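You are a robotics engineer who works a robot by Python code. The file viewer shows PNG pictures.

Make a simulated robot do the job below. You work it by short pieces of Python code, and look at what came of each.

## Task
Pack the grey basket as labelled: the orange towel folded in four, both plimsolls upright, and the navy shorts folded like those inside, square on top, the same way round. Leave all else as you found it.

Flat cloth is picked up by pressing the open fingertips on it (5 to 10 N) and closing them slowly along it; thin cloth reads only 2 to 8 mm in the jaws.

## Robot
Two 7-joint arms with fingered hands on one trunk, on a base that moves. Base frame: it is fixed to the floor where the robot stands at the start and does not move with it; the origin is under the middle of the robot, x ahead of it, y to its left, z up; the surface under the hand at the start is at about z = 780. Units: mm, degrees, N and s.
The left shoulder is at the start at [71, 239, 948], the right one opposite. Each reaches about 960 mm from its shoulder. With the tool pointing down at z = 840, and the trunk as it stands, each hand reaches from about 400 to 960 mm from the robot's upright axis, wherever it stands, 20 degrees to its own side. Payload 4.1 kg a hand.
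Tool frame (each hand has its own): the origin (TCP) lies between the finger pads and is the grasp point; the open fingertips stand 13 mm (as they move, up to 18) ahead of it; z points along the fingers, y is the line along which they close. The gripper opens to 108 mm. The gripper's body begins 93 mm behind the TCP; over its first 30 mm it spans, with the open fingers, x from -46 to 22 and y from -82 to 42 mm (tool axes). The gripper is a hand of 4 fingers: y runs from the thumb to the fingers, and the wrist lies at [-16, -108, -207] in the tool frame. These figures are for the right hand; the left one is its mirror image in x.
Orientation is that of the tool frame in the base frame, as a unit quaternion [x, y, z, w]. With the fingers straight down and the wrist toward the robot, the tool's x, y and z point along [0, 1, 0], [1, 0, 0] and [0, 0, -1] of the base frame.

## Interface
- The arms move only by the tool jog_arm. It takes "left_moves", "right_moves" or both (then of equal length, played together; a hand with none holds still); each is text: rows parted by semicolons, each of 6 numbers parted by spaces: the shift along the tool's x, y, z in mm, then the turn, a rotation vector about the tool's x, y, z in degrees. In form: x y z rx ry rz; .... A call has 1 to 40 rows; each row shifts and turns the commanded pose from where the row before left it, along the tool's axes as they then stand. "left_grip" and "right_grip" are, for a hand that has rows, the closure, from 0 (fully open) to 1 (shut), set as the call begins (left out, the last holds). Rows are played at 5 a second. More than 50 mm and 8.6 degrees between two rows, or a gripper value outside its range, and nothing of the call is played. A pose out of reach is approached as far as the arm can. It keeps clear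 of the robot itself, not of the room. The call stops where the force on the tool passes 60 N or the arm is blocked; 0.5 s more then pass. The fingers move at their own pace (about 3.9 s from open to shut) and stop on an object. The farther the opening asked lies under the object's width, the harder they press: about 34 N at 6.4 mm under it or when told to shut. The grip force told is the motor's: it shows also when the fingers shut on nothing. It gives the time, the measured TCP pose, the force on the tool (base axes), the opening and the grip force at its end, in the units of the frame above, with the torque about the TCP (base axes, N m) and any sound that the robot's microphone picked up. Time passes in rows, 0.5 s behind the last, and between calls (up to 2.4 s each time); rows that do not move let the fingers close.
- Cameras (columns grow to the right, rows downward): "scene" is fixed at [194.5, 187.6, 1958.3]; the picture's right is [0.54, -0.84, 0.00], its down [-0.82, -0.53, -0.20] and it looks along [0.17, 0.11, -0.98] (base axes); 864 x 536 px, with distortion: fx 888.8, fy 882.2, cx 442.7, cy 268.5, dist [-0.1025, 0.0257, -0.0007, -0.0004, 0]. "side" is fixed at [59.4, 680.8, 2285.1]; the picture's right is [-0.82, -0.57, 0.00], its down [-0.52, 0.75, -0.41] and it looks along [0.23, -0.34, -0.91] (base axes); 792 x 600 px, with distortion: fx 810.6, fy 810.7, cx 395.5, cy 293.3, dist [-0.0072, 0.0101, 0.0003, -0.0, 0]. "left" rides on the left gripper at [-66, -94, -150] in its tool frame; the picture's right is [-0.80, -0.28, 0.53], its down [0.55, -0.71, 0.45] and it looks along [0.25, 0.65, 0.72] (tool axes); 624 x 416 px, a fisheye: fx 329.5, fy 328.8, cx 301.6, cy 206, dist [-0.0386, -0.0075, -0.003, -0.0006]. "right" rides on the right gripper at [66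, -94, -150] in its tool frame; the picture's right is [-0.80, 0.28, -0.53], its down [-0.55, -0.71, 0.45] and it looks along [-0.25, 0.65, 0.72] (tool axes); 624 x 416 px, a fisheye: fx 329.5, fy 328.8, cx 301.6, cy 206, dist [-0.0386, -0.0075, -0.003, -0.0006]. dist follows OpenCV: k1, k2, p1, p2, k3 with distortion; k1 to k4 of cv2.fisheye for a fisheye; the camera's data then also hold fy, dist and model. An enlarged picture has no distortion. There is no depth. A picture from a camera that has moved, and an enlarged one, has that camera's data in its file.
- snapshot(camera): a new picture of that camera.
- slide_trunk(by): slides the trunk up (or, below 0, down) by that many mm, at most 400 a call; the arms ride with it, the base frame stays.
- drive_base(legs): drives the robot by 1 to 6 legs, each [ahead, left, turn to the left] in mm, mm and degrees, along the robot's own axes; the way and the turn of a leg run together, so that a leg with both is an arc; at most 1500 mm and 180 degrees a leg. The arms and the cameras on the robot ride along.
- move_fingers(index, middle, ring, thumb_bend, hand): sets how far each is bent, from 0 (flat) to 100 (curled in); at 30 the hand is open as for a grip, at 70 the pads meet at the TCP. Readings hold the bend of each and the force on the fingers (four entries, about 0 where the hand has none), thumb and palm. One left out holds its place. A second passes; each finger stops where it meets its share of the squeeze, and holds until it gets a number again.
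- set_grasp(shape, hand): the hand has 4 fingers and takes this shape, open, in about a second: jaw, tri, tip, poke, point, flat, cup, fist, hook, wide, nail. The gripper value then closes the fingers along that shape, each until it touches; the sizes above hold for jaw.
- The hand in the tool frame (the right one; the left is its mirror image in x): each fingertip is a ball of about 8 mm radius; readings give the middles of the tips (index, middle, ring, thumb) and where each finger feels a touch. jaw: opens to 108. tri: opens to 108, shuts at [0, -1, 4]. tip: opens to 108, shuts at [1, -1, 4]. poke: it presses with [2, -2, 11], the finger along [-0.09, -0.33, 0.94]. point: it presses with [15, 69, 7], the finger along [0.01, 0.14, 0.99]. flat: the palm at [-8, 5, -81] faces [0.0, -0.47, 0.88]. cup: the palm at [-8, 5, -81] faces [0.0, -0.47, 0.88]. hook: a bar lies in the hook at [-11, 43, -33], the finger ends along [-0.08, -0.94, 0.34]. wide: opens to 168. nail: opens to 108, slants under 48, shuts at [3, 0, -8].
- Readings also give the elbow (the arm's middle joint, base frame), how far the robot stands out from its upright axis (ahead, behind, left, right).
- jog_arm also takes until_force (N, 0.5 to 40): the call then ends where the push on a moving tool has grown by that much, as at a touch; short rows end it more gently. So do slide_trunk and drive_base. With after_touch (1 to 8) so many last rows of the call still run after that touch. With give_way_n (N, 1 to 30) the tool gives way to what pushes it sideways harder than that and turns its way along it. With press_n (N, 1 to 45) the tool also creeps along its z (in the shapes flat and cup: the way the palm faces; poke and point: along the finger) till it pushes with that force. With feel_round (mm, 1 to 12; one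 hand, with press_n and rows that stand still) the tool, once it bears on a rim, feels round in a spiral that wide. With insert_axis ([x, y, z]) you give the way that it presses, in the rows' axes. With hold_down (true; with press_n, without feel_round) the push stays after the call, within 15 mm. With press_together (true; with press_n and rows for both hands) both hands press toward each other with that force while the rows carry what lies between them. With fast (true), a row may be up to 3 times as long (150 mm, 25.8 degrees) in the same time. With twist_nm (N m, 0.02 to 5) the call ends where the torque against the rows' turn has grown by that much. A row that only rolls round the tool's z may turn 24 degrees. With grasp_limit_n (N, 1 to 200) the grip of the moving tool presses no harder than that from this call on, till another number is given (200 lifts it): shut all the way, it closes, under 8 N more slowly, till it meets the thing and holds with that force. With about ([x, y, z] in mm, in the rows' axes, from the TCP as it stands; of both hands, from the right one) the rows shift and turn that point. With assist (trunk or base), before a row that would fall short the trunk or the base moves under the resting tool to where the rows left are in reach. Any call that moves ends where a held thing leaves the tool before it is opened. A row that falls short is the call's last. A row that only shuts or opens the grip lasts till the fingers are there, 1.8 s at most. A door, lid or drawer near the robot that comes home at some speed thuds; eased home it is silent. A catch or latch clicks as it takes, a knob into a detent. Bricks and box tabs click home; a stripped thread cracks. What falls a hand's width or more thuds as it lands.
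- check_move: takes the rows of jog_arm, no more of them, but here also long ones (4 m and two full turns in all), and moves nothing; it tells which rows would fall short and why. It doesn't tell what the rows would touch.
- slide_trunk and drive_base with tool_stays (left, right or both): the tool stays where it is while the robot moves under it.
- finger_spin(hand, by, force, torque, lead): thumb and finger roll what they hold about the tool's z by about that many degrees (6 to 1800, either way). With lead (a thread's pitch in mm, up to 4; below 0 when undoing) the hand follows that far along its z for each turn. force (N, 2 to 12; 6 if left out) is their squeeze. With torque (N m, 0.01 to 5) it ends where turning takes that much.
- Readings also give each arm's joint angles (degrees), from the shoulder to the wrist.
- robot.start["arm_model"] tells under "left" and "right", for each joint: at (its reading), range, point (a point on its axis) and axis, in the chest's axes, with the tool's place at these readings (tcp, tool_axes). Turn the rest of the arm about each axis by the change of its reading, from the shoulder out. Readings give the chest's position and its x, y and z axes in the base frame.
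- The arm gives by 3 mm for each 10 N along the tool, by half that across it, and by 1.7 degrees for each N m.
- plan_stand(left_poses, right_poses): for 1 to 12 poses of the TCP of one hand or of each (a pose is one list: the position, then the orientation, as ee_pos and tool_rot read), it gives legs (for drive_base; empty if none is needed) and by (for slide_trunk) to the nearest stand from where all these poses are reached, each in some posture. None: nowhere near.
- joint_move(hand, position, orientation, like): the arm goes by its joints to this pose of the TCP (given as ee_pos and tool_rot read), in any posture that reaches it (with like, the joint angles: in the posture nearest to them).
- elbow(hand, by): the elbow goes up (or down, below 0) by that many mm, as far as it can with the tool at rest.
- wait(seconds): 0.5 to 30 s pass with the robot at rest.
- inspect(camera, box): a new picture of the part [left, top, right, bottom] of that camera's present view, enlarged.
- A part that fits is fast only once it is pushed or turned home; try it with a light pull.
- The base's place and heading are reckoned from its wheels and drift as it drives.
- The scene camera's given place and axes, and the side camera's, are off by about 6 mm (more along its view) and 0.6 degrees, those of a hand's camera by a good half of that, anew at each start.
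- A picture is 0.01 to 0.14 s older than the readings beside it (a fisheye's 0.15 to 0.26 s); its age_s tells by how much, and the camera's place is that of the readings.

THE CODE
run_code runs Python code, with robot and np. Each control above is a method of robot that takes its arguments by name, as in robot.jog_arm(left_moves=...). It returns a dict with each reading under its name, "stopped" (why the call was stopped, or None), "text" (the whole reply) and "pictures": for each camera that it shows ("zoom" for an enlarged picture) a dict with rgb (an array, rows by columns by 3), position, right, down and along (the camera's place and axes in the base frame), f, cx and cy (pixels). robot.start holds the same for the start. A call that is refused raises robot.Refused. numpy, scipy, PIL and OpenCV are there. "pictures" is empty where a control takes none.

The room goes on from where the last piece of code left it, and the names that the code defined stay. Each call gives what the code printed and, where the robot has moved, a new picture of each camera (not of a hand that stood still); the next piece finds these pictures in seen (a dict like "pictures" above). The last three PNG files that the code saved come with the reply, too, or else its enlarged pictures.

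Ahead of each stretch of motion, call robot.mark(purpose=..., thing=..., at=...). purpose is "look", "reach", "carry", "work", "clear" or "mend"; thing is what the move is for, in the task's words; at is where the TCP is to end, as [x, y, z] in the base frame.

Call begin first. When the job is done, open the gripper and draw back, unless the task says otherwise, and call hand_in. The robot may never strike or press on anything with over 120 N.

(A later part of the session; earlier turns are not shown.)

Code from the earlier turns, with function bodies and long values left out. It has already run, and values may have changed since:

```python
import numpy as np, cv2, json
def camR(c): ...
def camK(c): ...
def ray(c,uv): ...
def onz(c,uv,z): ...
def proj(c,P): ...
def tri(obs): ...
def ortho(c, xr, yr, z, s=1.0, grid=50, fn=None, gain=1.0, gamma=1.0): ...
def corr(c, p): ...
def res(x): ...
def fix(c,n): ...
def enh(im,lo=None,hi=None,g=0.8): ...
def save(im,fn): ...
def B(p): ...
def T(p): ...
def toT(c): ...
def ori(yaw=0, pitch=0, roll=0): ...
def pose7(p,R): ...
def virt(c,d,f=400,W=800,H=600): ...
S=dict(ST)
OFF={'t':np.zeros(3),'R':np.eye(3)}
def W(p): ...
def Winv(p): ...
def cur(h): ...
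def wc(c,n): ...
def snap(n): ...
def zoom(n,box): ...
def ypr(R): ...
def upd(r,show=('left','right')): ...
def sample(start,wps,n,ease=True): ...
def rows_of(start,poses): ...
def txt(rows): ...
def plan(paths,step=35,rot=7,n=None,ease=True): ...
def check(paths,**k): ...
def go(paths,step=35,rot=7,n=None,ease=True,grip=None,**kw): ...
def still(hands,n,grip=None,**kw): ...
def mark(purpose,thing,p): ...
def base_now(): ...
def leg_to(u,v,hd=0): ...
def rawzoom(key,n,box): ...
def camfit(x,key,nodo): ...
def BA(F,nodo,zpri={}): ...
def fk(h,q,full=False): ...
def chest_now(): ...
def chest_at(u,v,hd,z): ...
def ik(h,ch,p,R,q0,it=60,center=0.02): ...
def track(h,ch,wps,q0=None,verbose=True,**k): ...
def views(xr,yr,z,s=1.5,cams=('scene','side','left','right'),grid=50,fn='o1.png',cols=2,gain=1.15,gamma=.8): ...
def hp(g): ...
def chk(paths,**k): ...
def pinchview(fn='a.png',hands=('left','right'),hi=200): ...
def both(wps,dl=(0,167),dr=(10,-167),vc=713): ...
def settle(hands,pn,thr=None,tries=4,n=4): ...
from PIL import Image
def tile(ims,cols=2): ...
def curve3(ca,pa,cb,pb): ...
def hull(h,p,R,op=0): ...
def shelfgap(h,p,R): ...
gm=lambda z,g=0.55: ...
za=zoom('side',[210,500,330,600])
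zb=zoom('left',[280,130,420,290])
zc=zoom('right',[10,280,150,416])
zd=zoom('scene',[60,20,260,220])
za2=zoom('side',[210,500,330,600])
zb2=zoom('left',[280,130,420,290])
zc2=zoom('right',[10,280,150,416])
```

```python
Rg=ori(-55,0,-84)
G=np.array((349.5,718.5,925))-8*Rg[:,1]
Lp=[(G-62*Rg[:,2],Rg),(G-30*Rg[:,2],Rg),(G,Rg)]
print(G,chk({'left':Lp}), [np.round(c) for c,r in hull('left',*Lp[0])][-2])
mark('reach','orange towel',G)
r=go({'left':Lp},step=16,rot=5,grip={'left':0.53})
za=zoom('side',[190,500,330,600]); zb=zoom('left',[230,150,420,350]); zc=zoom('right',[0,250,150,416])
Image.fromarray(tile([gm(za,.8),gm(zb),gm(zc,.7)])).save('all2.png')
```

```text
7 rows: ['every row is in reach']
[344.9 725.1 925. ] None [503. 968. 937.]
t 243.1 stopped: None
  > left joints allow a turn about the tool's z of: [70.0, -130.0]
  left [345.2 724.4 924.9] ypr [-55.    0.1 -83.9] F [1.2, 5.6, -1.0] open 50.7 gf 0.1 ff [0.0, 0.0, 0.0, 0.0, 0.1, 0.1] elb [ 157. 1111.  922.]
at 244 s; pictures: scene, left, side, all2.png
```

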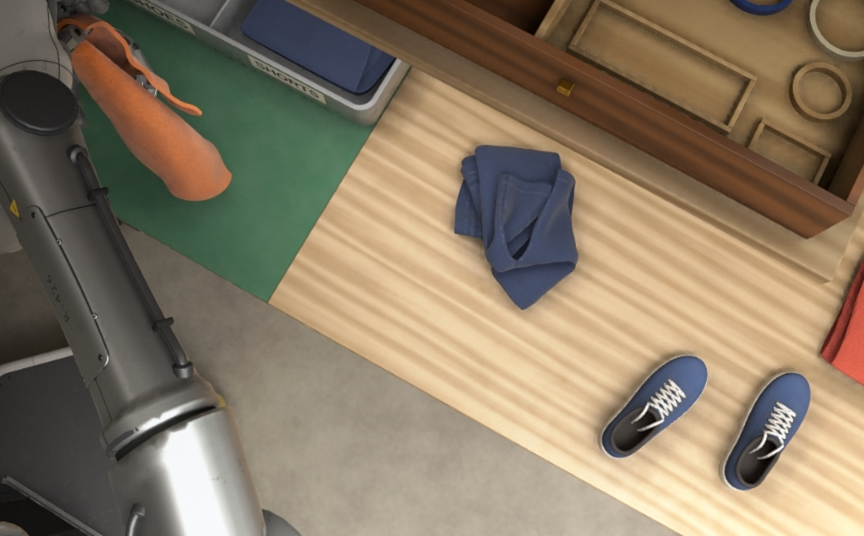

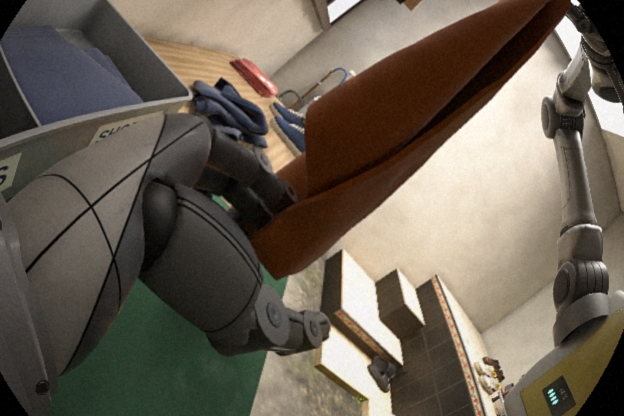

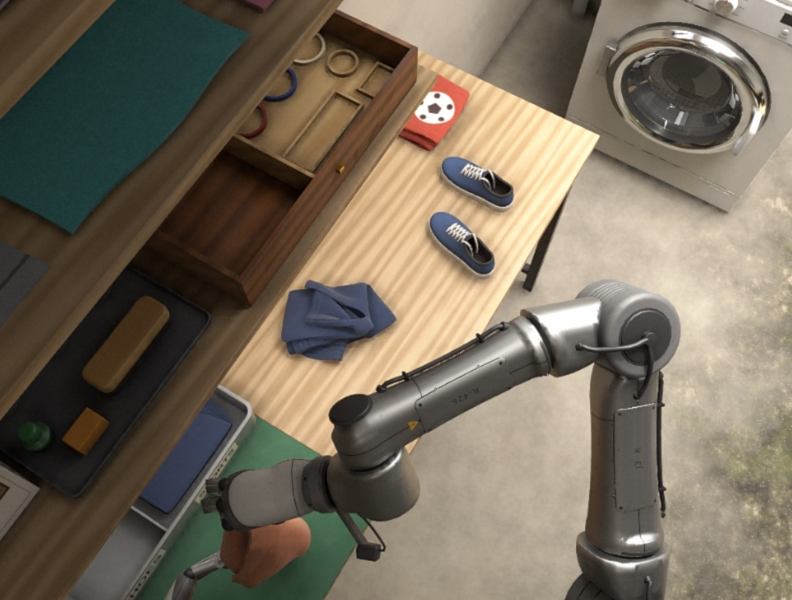

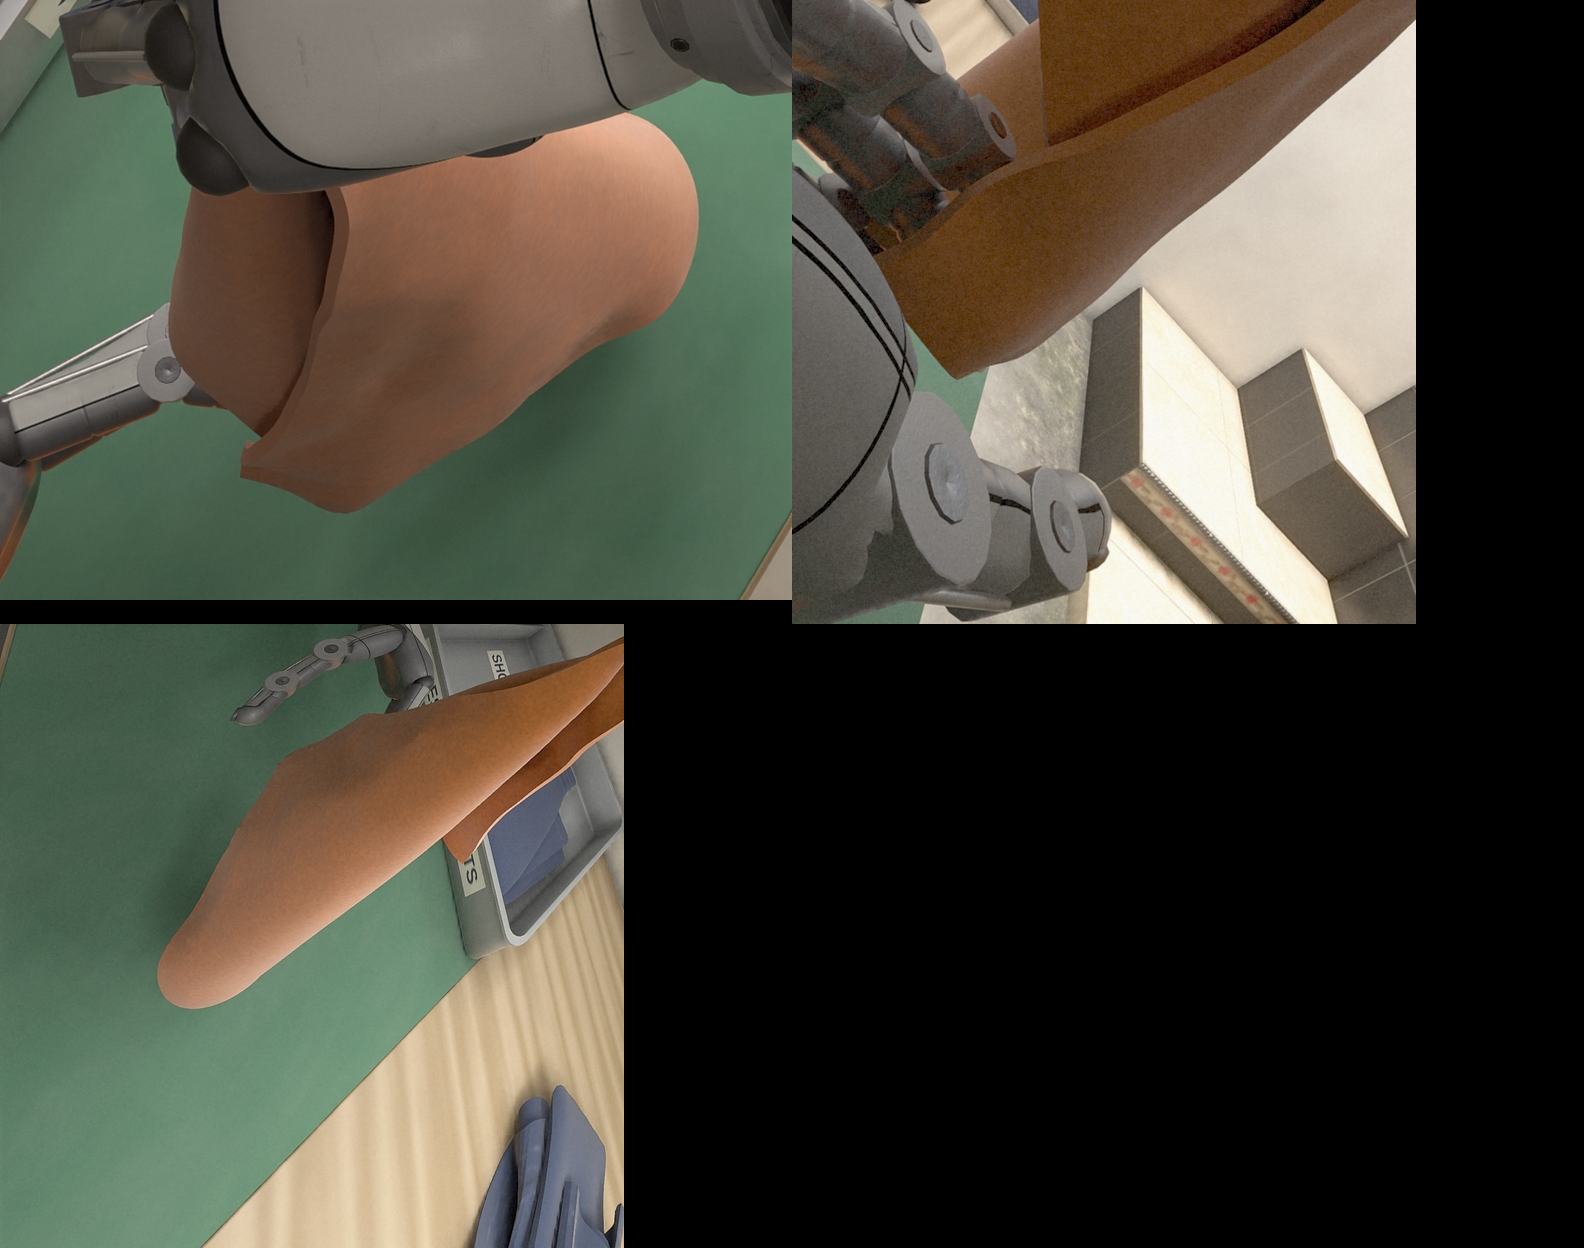

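```python
pl,Rl=cur('left')
A=tri([(za,(241,478)),(zc,(365,91))]); print(A, Rl.T@(A[0]-pl))
E3=curve3(zb,[(248,10),(250,70),(254,140)],za,[(180,270),(169,330),(180,375),(220,405),(262,436),(300,465)])
print((E3-pl)@Rl)
E1=curve3(zb,[(100,262),(140,225),(200,180),(260,150),(350,115)],za,[(241,478),(245,445),(265,438),(292,400),(315,340),(338,260),(342,200)])
print((E1-pl)@Rl)
E2=curve3(zb,[(112,315),(165,378)],za,[(241,478),(285,487),(345,512),(400,480)])
print((E2-pl)@Rl)
```

```text
(array([363.4, 719.8, 965.6]), [2.0, 2.0]) [-39.1  14.3 -16.6]
(248, 10) (array([390.8, 708.2, 967.8]), [0.1, 0.1])
(250, 70) (array([381.9, 708.9, 960.5]), [0.1, 0.1])
(254, 140) (array([371. , 709.7, 951.8]), [0.2, 0.2])
[[-39.6  39.6 -32.5]
 [-33.1  33.9 -24.9]
 [-25.3  26.9 -15.5]]
(100, 262) (array([373.5, 721.1, 914.4]), [0.1, 0.1])
(140, 225) (array([373.5, 717.1, 924.5]), [0.0, 0.0])
(200, 180) (array([368.9, 696.9, 932.6]), [0.0, 0.0])
(260, 150) (array([365.8, 697.6, 947.5]), [0.1, 0.1])
(350, 115) (array([364.2, 715.2, 970.7]), [0.0, 0.0])
[[ 12.8  18.9 -20.1]
 [  2.5  22.2 -18.9]
 [ -7.2  36.2  -4.4]
 [-22.2  33.8  -3.9]
 [-44.4  18.6 -15.1]]
(112, 315) (array([363. , 719.2, 906.7]), [0.1, 0.1])
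(165, 378) (array([341.3, 709.4, 898.8]), [0.0, 0.0])
[[19.4 14.5 -9.6]
 [24.7 10.  14.5]]
at 244 s; pictures: none, as the robot has not moved
```

```python
mark('reach','orange towel',pl+5*Rl[:,0])
r=upd(robot.jog_arm(left_moves='2.5 1 -1 0 0 0;2.5 1 -1 0 0 0;'+';'.join(['0 0 0 0 0 0']*8),left_grip=1.0,grasp_limit_n=16),('left',))
print(S['left_fingertips'])
za=zoom('side',[190,500,330,600]); zb=zoom('left',[230,150,420,350]); zc=zoom('right',[0,250,150,416]); zd=zoom('scene',[60,20,220,170])
Image.fromarray(tile([gm(za,.8),gm(zb),gm(zc,.7),zd['rgb']])).save('all2.png')
```

```text
t 246.4 stopped: None
  > left joints allow a turn about the tool's z of: [70.0, -130.0]
  left [348.4 724.6 920.9] ypr [-55.    0.1 -83.9] F [0.2, 6.3, -0.9] open 0.0 gf 15.5 ff [0.0, 0.0, 0.0, 0.0, 0.0, 0.0] elb [ 158. 1108.  922.]
[[-9.7, 4.0, 4.9], [10.0, 3.8, 5.8], [27.0, 0.4, 0.3], [-0.7, -10.5, 5.1]]
at 248 s; pictures: scene, left, side, all2.png
```

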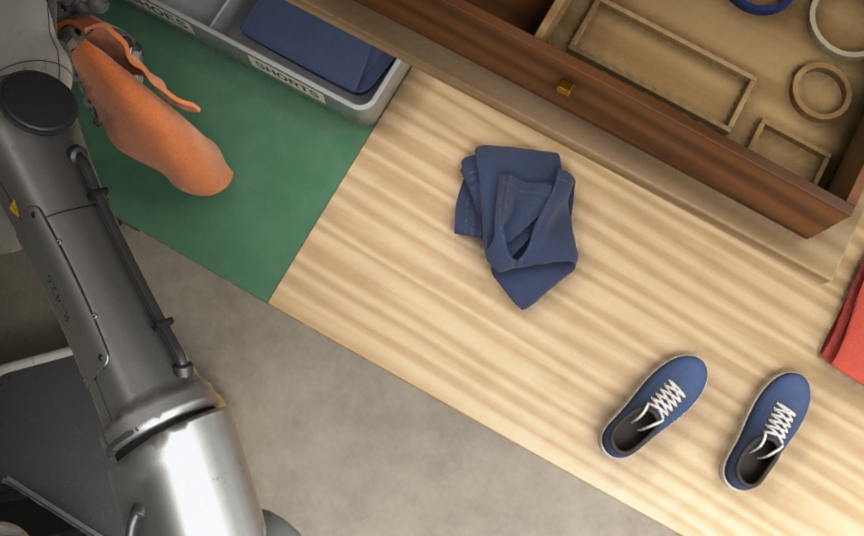

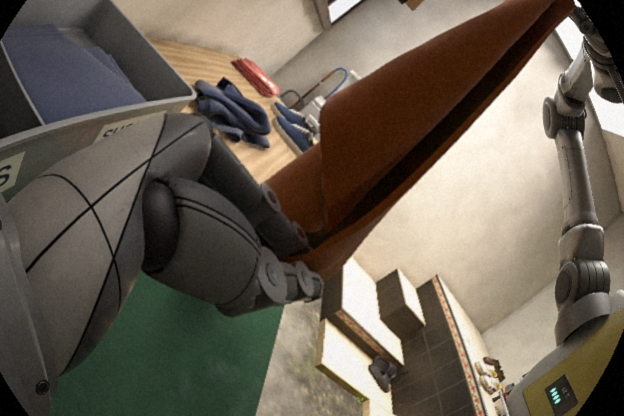

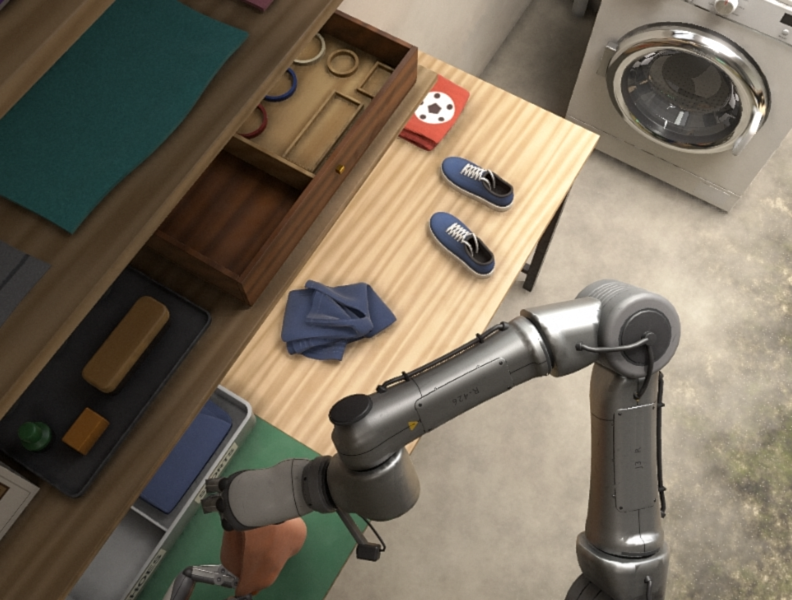

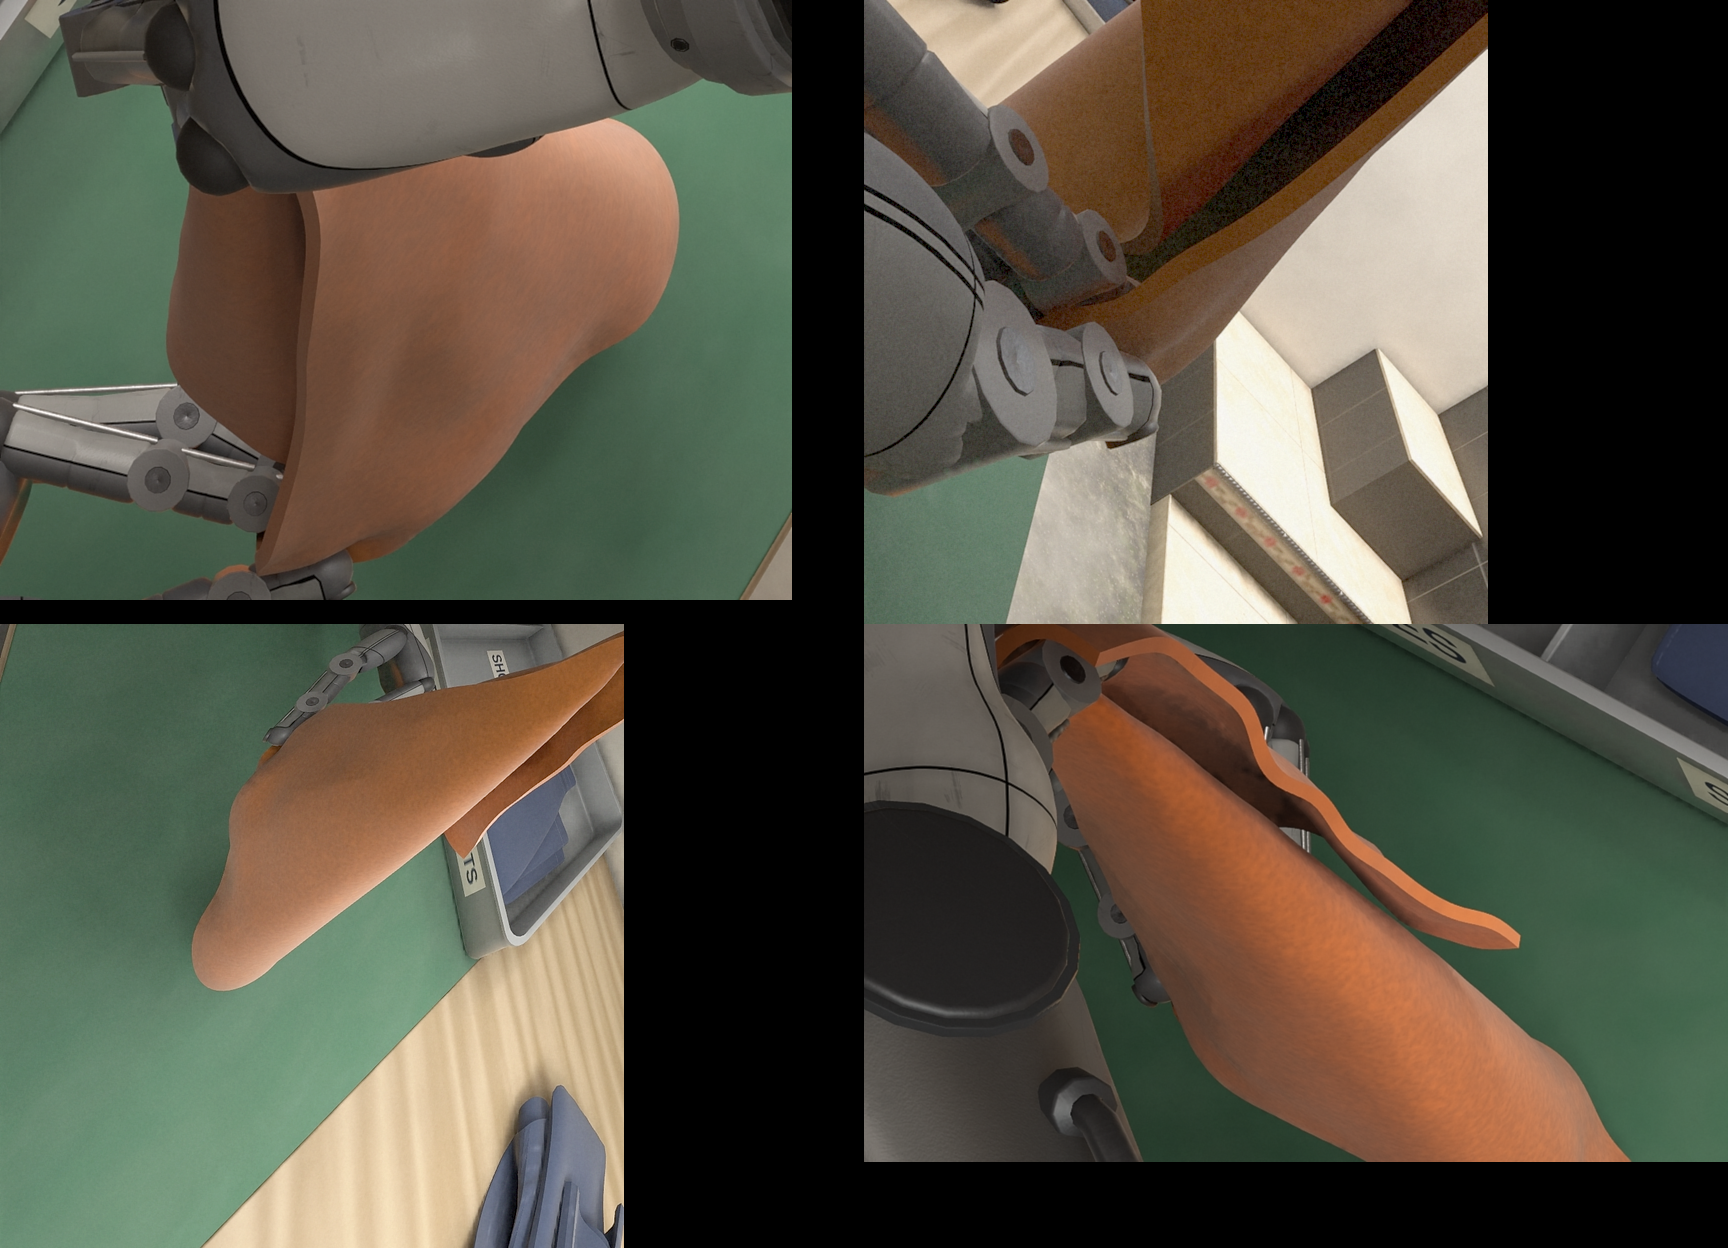

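```python
pl,_=cur('left'); pr,_=cur('right')
Lp=[];Rp=[]
RB=[(372,628,1215),(385,606,1180),(412,583,1125),(445,560,1062)]
for f,b in zip((0.25,0.5,0.75,1.0),RB):
    ang=np.radians(75*(1-f)); L=322+12*f; d=np.array((-21*(1-f),np.cos(ang)*L,-np.sin(ang)*L))
    Rp.append((np.array(b,float),ori(50*(1-f),28-20*f,-20+18*f))); Lp.append((np.array(b)+d,ori(-55*(1-f),8*f,-84+73*f)))
    print(Lp[-1][0],Rp[-1][0],shelfgap('right',*Rp[-1]),shelfgap('left',*Lp[-1]))
print(chk({'left':Lp,'right':Rp}))
mark('work','orange towel',Lp[-1][0])
r=go({'left':Lp,'right':Rp},step=22,rot=5)
print(S['right_joint angles'],S['left_joint angles'])
```

```text
[356.2 808.6 944.8] [ 372.  628. 1215.] (42, 4) (232, 11)
[374.5 866.2 980.3] [ 385.  606. 1180.] (45, 6) (164, 10)
[ 406.8  896.4 1018.6] [ 412.  583. 1125.] (72, 6) (122, 10)
[ 445.  894. 1062.] [ 445.  560. 1062.] (81, 9) (85, 9)
17 rows: ['every row is in reach']
None
t 253.4 stopped: None
  > left joints allow a turn about the tool's z of: [230.0, -100.0]
  > right joints allow a turn about the tool's z of: [320.0, -30.0]
  left [ 445.2  894.8 1061.8] ypr [  0.    8.  -11.3] F [-0.1, 0.5, 1.8] open 0.0 gf 15.9 ff [0.0, 0.0, 0.0, 0.0, 0.1, 0.0] elb [ 152. 1229. 1119.]
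  right [ 444.1  560.3 1061.8] ypr [ 0.2  7.8 -2.4] F [-0.4, -2.1, -0.8] open 0.0 gf 16.3 ff [0.0, 0.0, 0.0, 0.1, 0.0, 0.0] elb [ 126.  296. 1371.]
[121.7, 63.0, -110.3, 103.5, -102.9, 54.1, -108.4] [65.7, 61.2, -45.9, 124.8, 54.0, -82.1, 76.4]
at 254 s; pictures: scene, right, left, side
```

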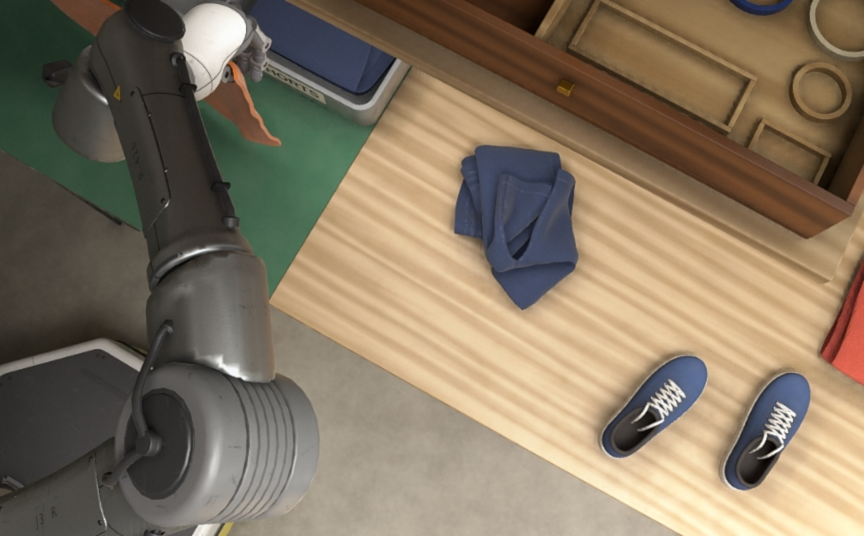

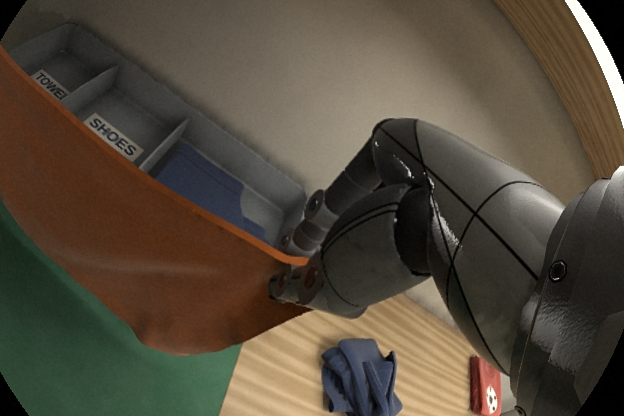

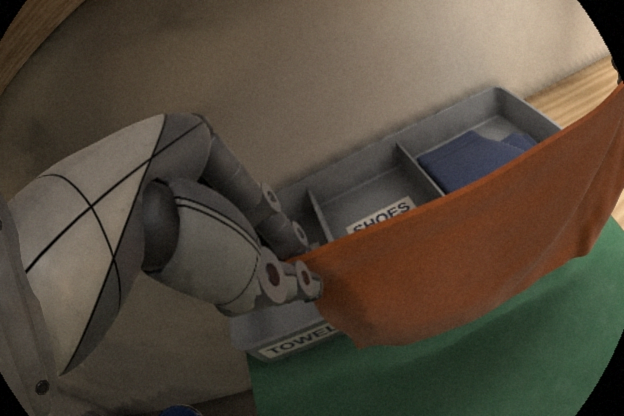

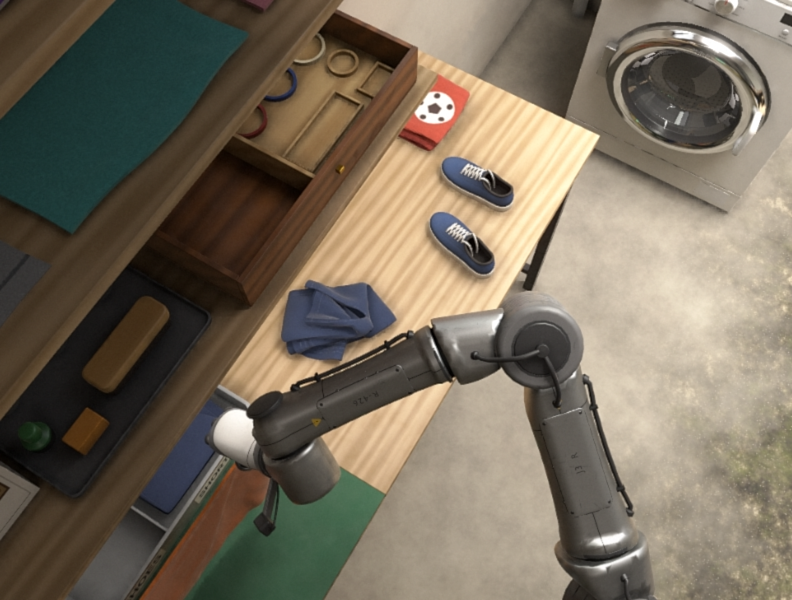

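```python
zd=zoom('scene',[180,40,320,170]); zg=zoom('left',[480,130,624,300]); zi=zoom('left',[300,280,460,380]); zh=zoom('right',[90,270,260,400])
Image.fromarray(tile([zd['rgb'],gm(zg,.7),gm(zi,.7),gm(zh,.7)])).save('all2.png')
zl=zoom('left',[200,0,624,416])
ortho(zl,(220,620),(850,1200),781,s=2,fn='o1.png',gain=1.3,gamma=0.7);
```

```text
at 255 s; pictures: all2.png, o1.png
```

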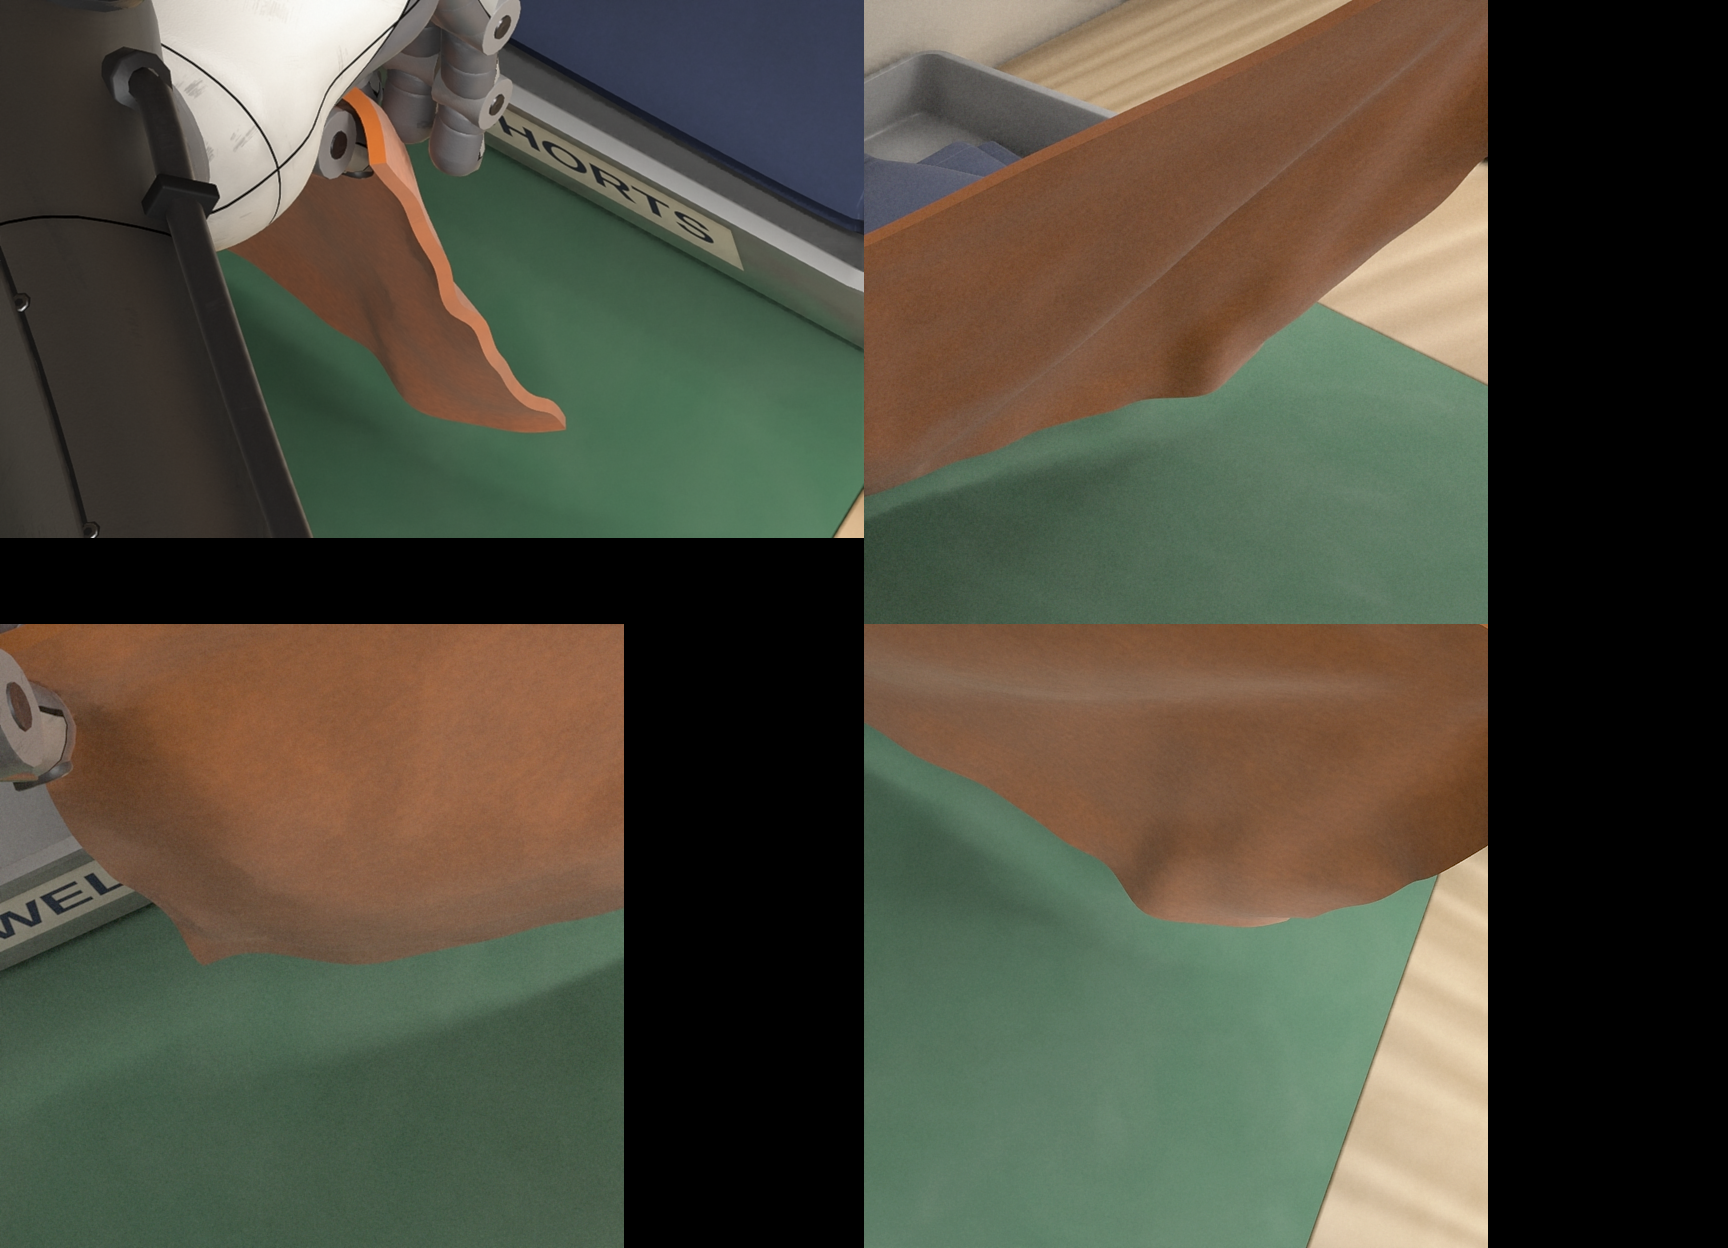

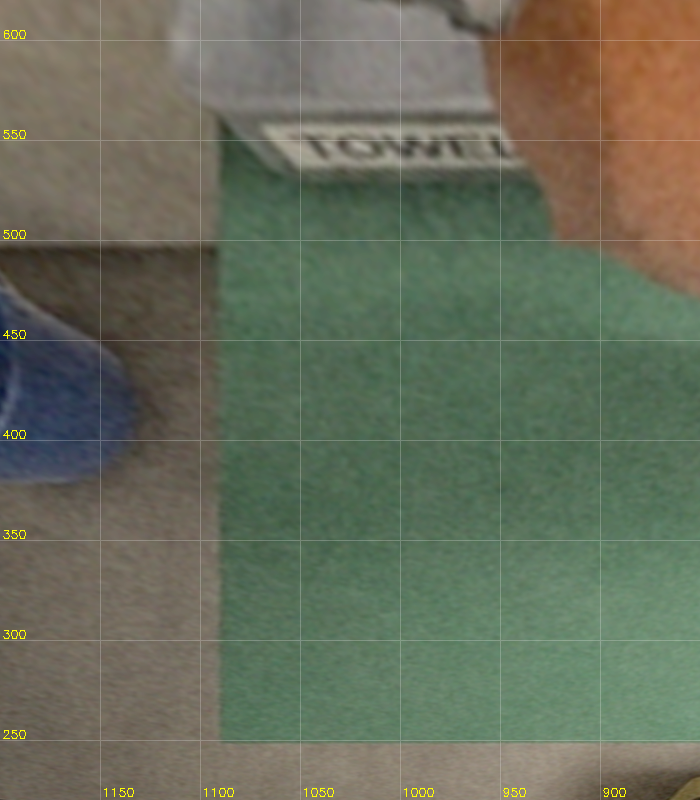

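```python
Cc=tri([(zd,(566,429)),(zh,(430,293))]); print(Cc)
for z in (820,830,840): 
    p=onz(zi,(203,340),z); print(p,np.linalg.norm(p-Cc[0]))
print(base_now(), OFF)
mark('carry','orange towel',(445,1115,1062))
r=upd(robot.drive_base(legs=[leg_to(-212,726.5+220,0)]))
print(base_now())
zl=zoom('left',[200,0,624,416]); zr=zoom('right',[0,0,400,416])
ortho(zl,(220,620),(850,1200),781,s=2,fn='o1.png',gain=1.3,gamma=0.7);
ortho(zr,(220,620),(430,900),781,s=2,fn='o2.png',gain=1.3,gamma=0.7);
```

```text
(array([439.3, 542.4, 841.2]), [0.8, 0.8])
[481.6 914.  820. ] 374.55257363647627
[477.7 912.6 830. ] 372.30898569257556
[473.8 911.2 840. ] 370.3682109096771
(np.float64(-212.03771219818842), np.float64(726.4706470240741), np.float64(-0.18693486929051162)) {'t': array([ 6.9, 18.1,  0. ]), 'R': array([[ 1., -0.,  0.],
       [ 0.,  1.,  0.],
       [ 0.,  0.,  1.]])}
t 257.8 stopped: None
  left [ 445.1 1114.7 1061.8] ypr [  0.1   8.  -11.3] F [-1.3, 1.5, 2.0] open 0.0 gf 15.6 ff [0.0, 0.0, 0.1, 0.0, 0.1, 0.1] elb [ 151. 1449. 1119.]
  right [ 444.5  780.5 1062.1] ypr [ 0.4  7.8 -2.4] F [1.1, -2.9, -1.8] open 0.0 gf 15.8 ff [0.1, 0.0, 0.1, 0.0, 0.1, 0.0] elb [ 127.  516. 1371.]
(np.float64(-215.5749515534185), np.float64(944.2251600375678), np.float64(0.013065130709488115))
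at 258 s; pictures: scene, right, left, side, o1.png, o2.png
```

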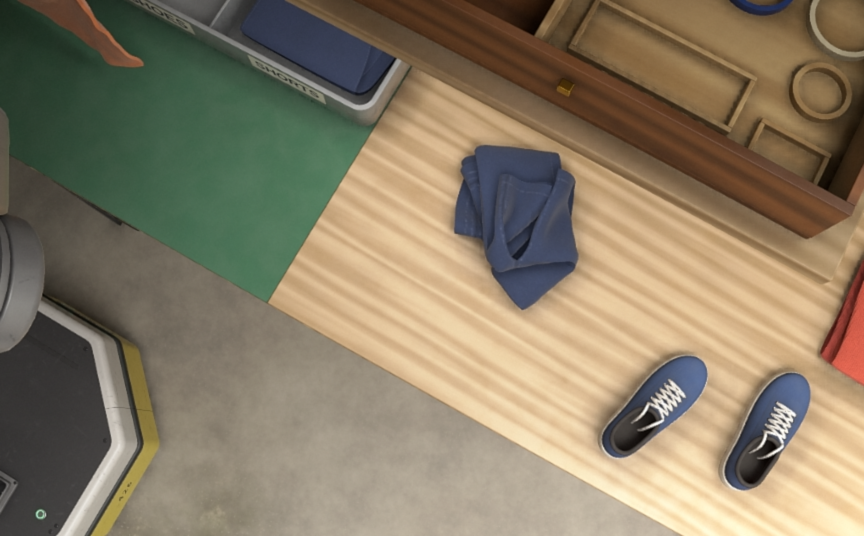

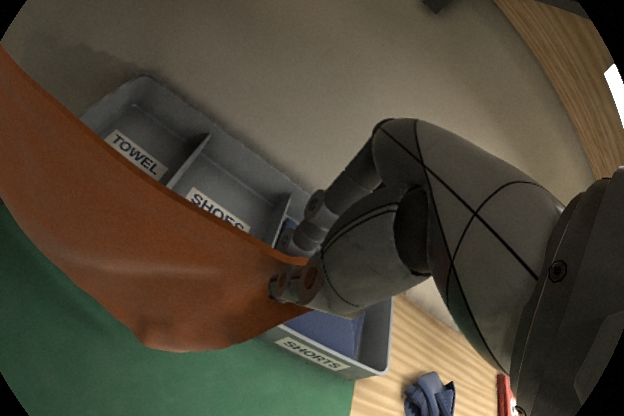

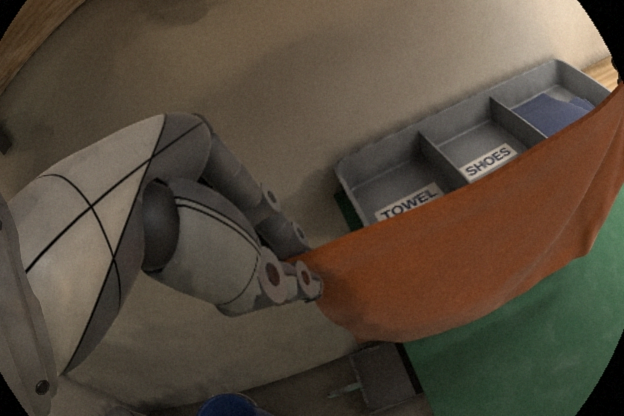

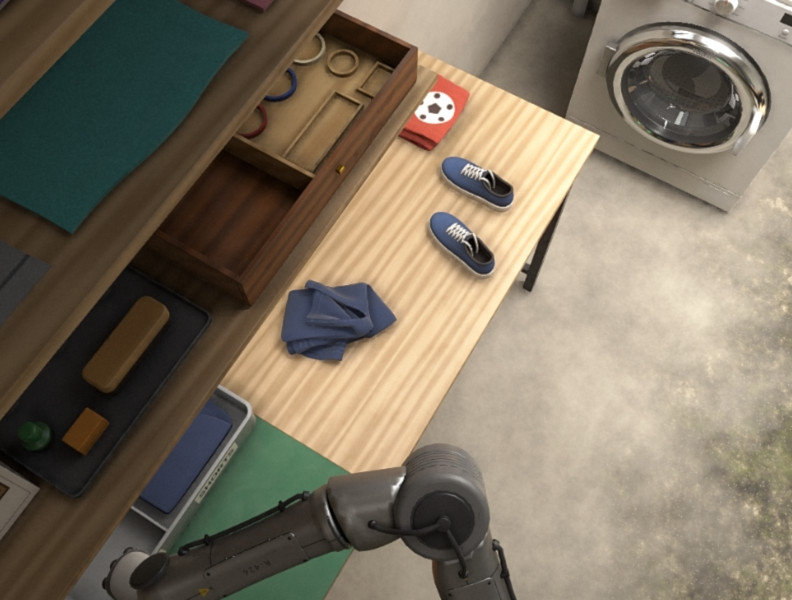

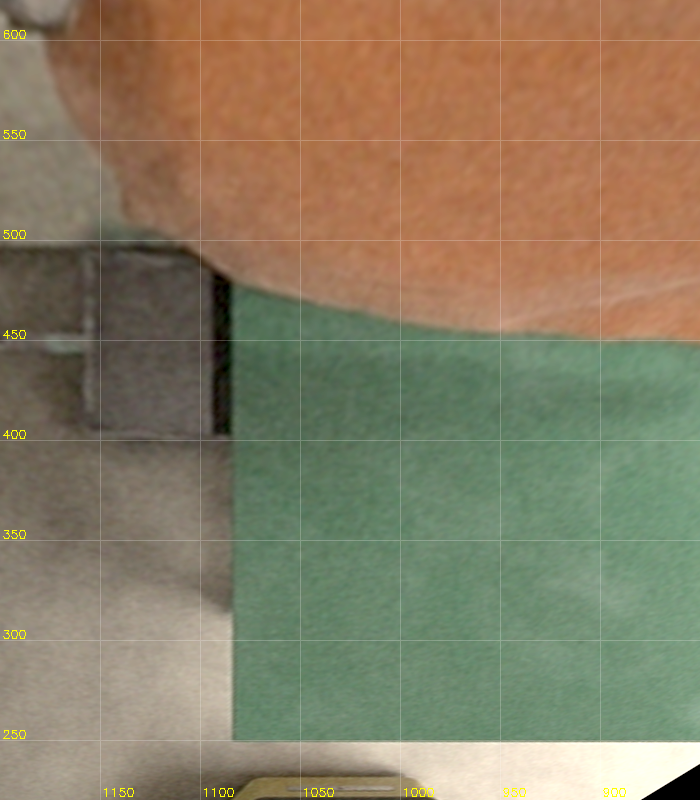

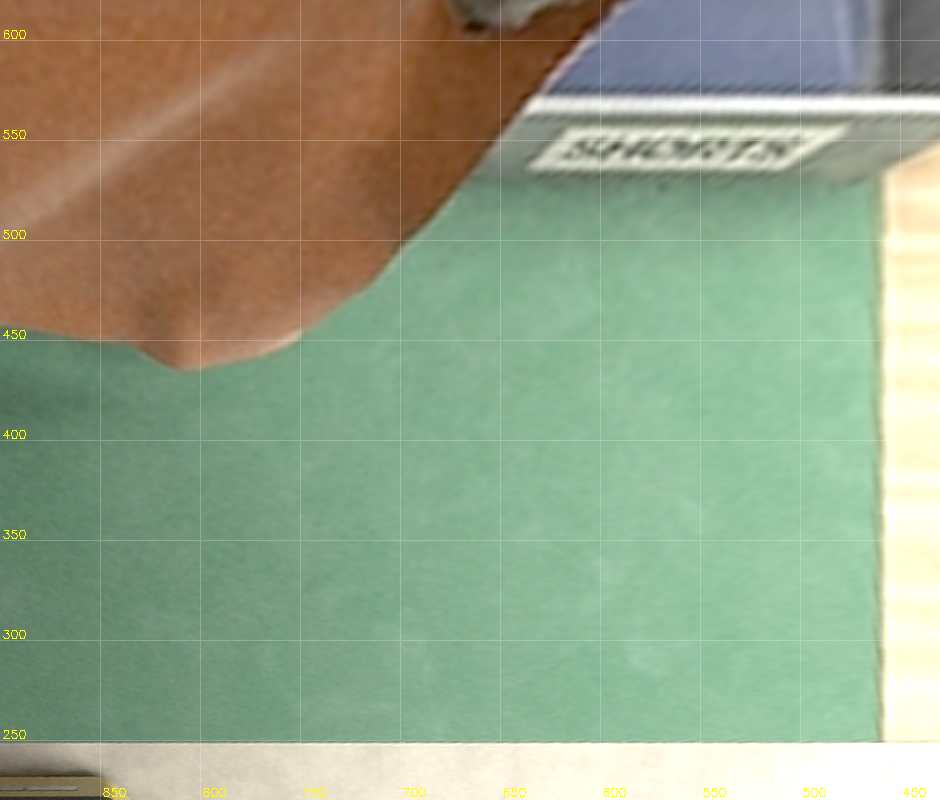

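```python
OFF['t']=OFF['t']+np.array((0,3.5,0))
print(cur('left')[0],cur('right')[0])
vl,vr=1110,776
W=[(452,1040,8),(445,1020,7),(430,1004,5),(405,987,3),(365,952,0),(320,908,-4)]
Lp=[((u,vl,z),ori(0,p,-11)) for u,z,p in W]; Rp=[((u,vr,z),ori(0,p,-2)) for u,z,p in W]
W2=[(337,893,-10),(367,869,-16),(392,836,-22),(408,806,-26)]
print(chk({'left':Lp+[((u,vl,z),ori(0,p,-11)) for u,z,p in W2],'right':Rp+[((u,vr,z),ori(0,p,-2)) for u,z,p in W2]},n=30))
mark('work','orange towel',Lp[-1][0])
r=go({'left':Lp,'right':Rp},step=14,rot=4)
zl=zoom('left',[200,0,624,416]); zr=zoom('right',[0,0,400,416])
views((250,600),(720,1170),783,s=1.8,cams=('scene','side','left','right'));
```

```text
[ 445.1 1118.2 1061.8] [ 444.5  784.  1062.1]
Traceback (most recent call last):
  File "code97", line 7, in <module>
    print(chk({'left':Lp+[((u,vl,z),ori(0,p,-11)) for u,z,p in W2],'right':Rp+[((u,vr,z),ori(0,p,-2)) for u,z,p in W2]},n=30))
          ~~~^^^^^^^^^^^^^^^^^^^^^^^^^^^^^^^^^^^^^^^^^^^^^^^^^^^^^^^^^^^^^^^^^^^^^^^^^^^^^^^^^^^^^^^^^^^^^^^^^^^^^^^^^^^^^^^^
  File "code35", line 4, in chk
    rs=plan(paths,**k); t=robot.check_move(**{h+'_moves':txt(r) for h,r in rs.items()})['text']
  File "code13", line 46, in plan
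    rs={h:rows_of(cur(h),sample(cur(h),w,m,ease)) for h,w in paths.items()}
                  ~~~^^^
  File "code13", line 9, in cur
    return W(S[h+'_ee_pos']), OFF['R']@RT.T@Rot.from_quat(S[h+'_tool_rot']).as_matrix()
           ~^^^^^^^^^^^^^^^^
TypeError: 'list' object is not callable
at 258 s; pictures: none, as the robot has not moved
```

```python
import types
def W(p): return OFF['R']@T(np.array(p,float))+OFF['t']
print(cur('left')[0],cur('right')[0])
names=set()
def allnames(co):
    s=set(co.co_names)
    for c in co.co_consts:
        if isinstance(c,types.CodeType): s|=allnames(c)
    return s
g=globals()
for k,f in list(g.items()):
    if isinstance(f,types.FunctionType) and f.__globals__ is g:
        names|={n for n in allnames(f.__code__) if n in g}
print({n:type(g[n]).__name__ for n in sorted(names)})
```

```text
[ 445.1 1118.2 1061.8] [ 444.5  784.  1062.1]
{'AM': 'dict', 'B': 'function', 'CAL': 'dict', 'CALc': 'dict', 'Image': 'module', 'OFF': 'dict', 'PchipInterpolator': 'type', 'R0': 'ndarray', 'RAW': 'dict', 'RT': 'ndarray', 'Rot': 'type', 'S': 'dict', 'Slerp': 'type', 'T': 'function', 'TH': 'float', 'V': 'dict', 'VA': 'dict', 'W': 'function', 'Winv': 'function', 'allnames': 'function', 'base_now': 'function', 'camK': 'function', 'camR': 'function', 'camfit': 'function', 'corr': 'function', 'cur': 'function', 'cv2': 'module', 'enh': 'function', 'feats': 'dict', 'fix': 'function', 'fk': 'function', 'hull': 'function', 'ik': 'function', 'keys': 'list', 'least_squares': 'function', 'mark': 'function', 'names': 'set', 'np': 'module', 'ori': 'function', 'ortho': 'function', 'plan': 'function', 'proj': 'function', 'ray': 'function', 'robot': 'Robot', 'rows_of': 'function', 'sample': 'function', 'save': 'function', 'sig': 'dict', 'snap': 'function', 'still':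 'function', 'toT': 'function', 'tri': 'function', 'txt': 'function', 'types': 'module', 'upd': 'function', 'wc': 'function', 'ypr': 'function', 'zoom': 'function'}
at 258 s; pictures: none, as the robot has not moved
```

```python
vl,vr=1110,776
w1=[(452,1040,8),(445,1020,7),(430,1004,5),(405,987,3),(365,952,0),(320,908,-4)]
Lp=[((u,vl,z),ori(0,p,-11)) for u,z,p in w1]; Rp=[((u,vr,z),ori(0,p,-2)) for u,z,p in w1]
w2=[(337,893,-10),(367,869,-16),(392,836,-22),(408,806,-26)]
chk({'left':Lp+[((u,vl,z),ori(0,p,-11)) for u,z,p in w2],'right':Rp+[((u,vr,z),ori(0,p,-2)) for u,z,p in w2]},n=30)
mark('work','orange towel',Lp[-1][0])
r=go({'left':Lp,'right':Rp},step=14,rot=4)
zl=zoom('left',[200,0,624,416]); zr=zoom('right',[0,0,400,416])
views((250,600),(720,1170),783,s=1.8,cams=('scene','side','left','right'));
```

```text
30 rows: ['every row is in reach']
t 264.2 stopped: None
  > left joints allow a turn about the tool's z of: [250.0, -80.0]
  > right joints allow a turn about the tool's z of: [310.0, -30.0]
  left [ 319.4 1110.1  908. ] ypr [ -0.3  -3.7 -11.1] F [-1.4, 0.9, 0.7] open 0.0 gf 15.8 ff [0.1, 0.1, 0.0, 0.0, 0.0, 0.0] elb [ 103. 1479. 1044.]
  right [320.3 776.3 908.1] ypr [ 0.1 -3.8 -1.8] F [-1.0, -1.9, 0.7] open 0.0 gf 16.2 ff [0.1, 0.0, 0.0, 0.0, 0.0, 0.1] elb [ 155.  508. 1322.]
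at 265 s; pictures: scene, right, left, side, o1.png
```

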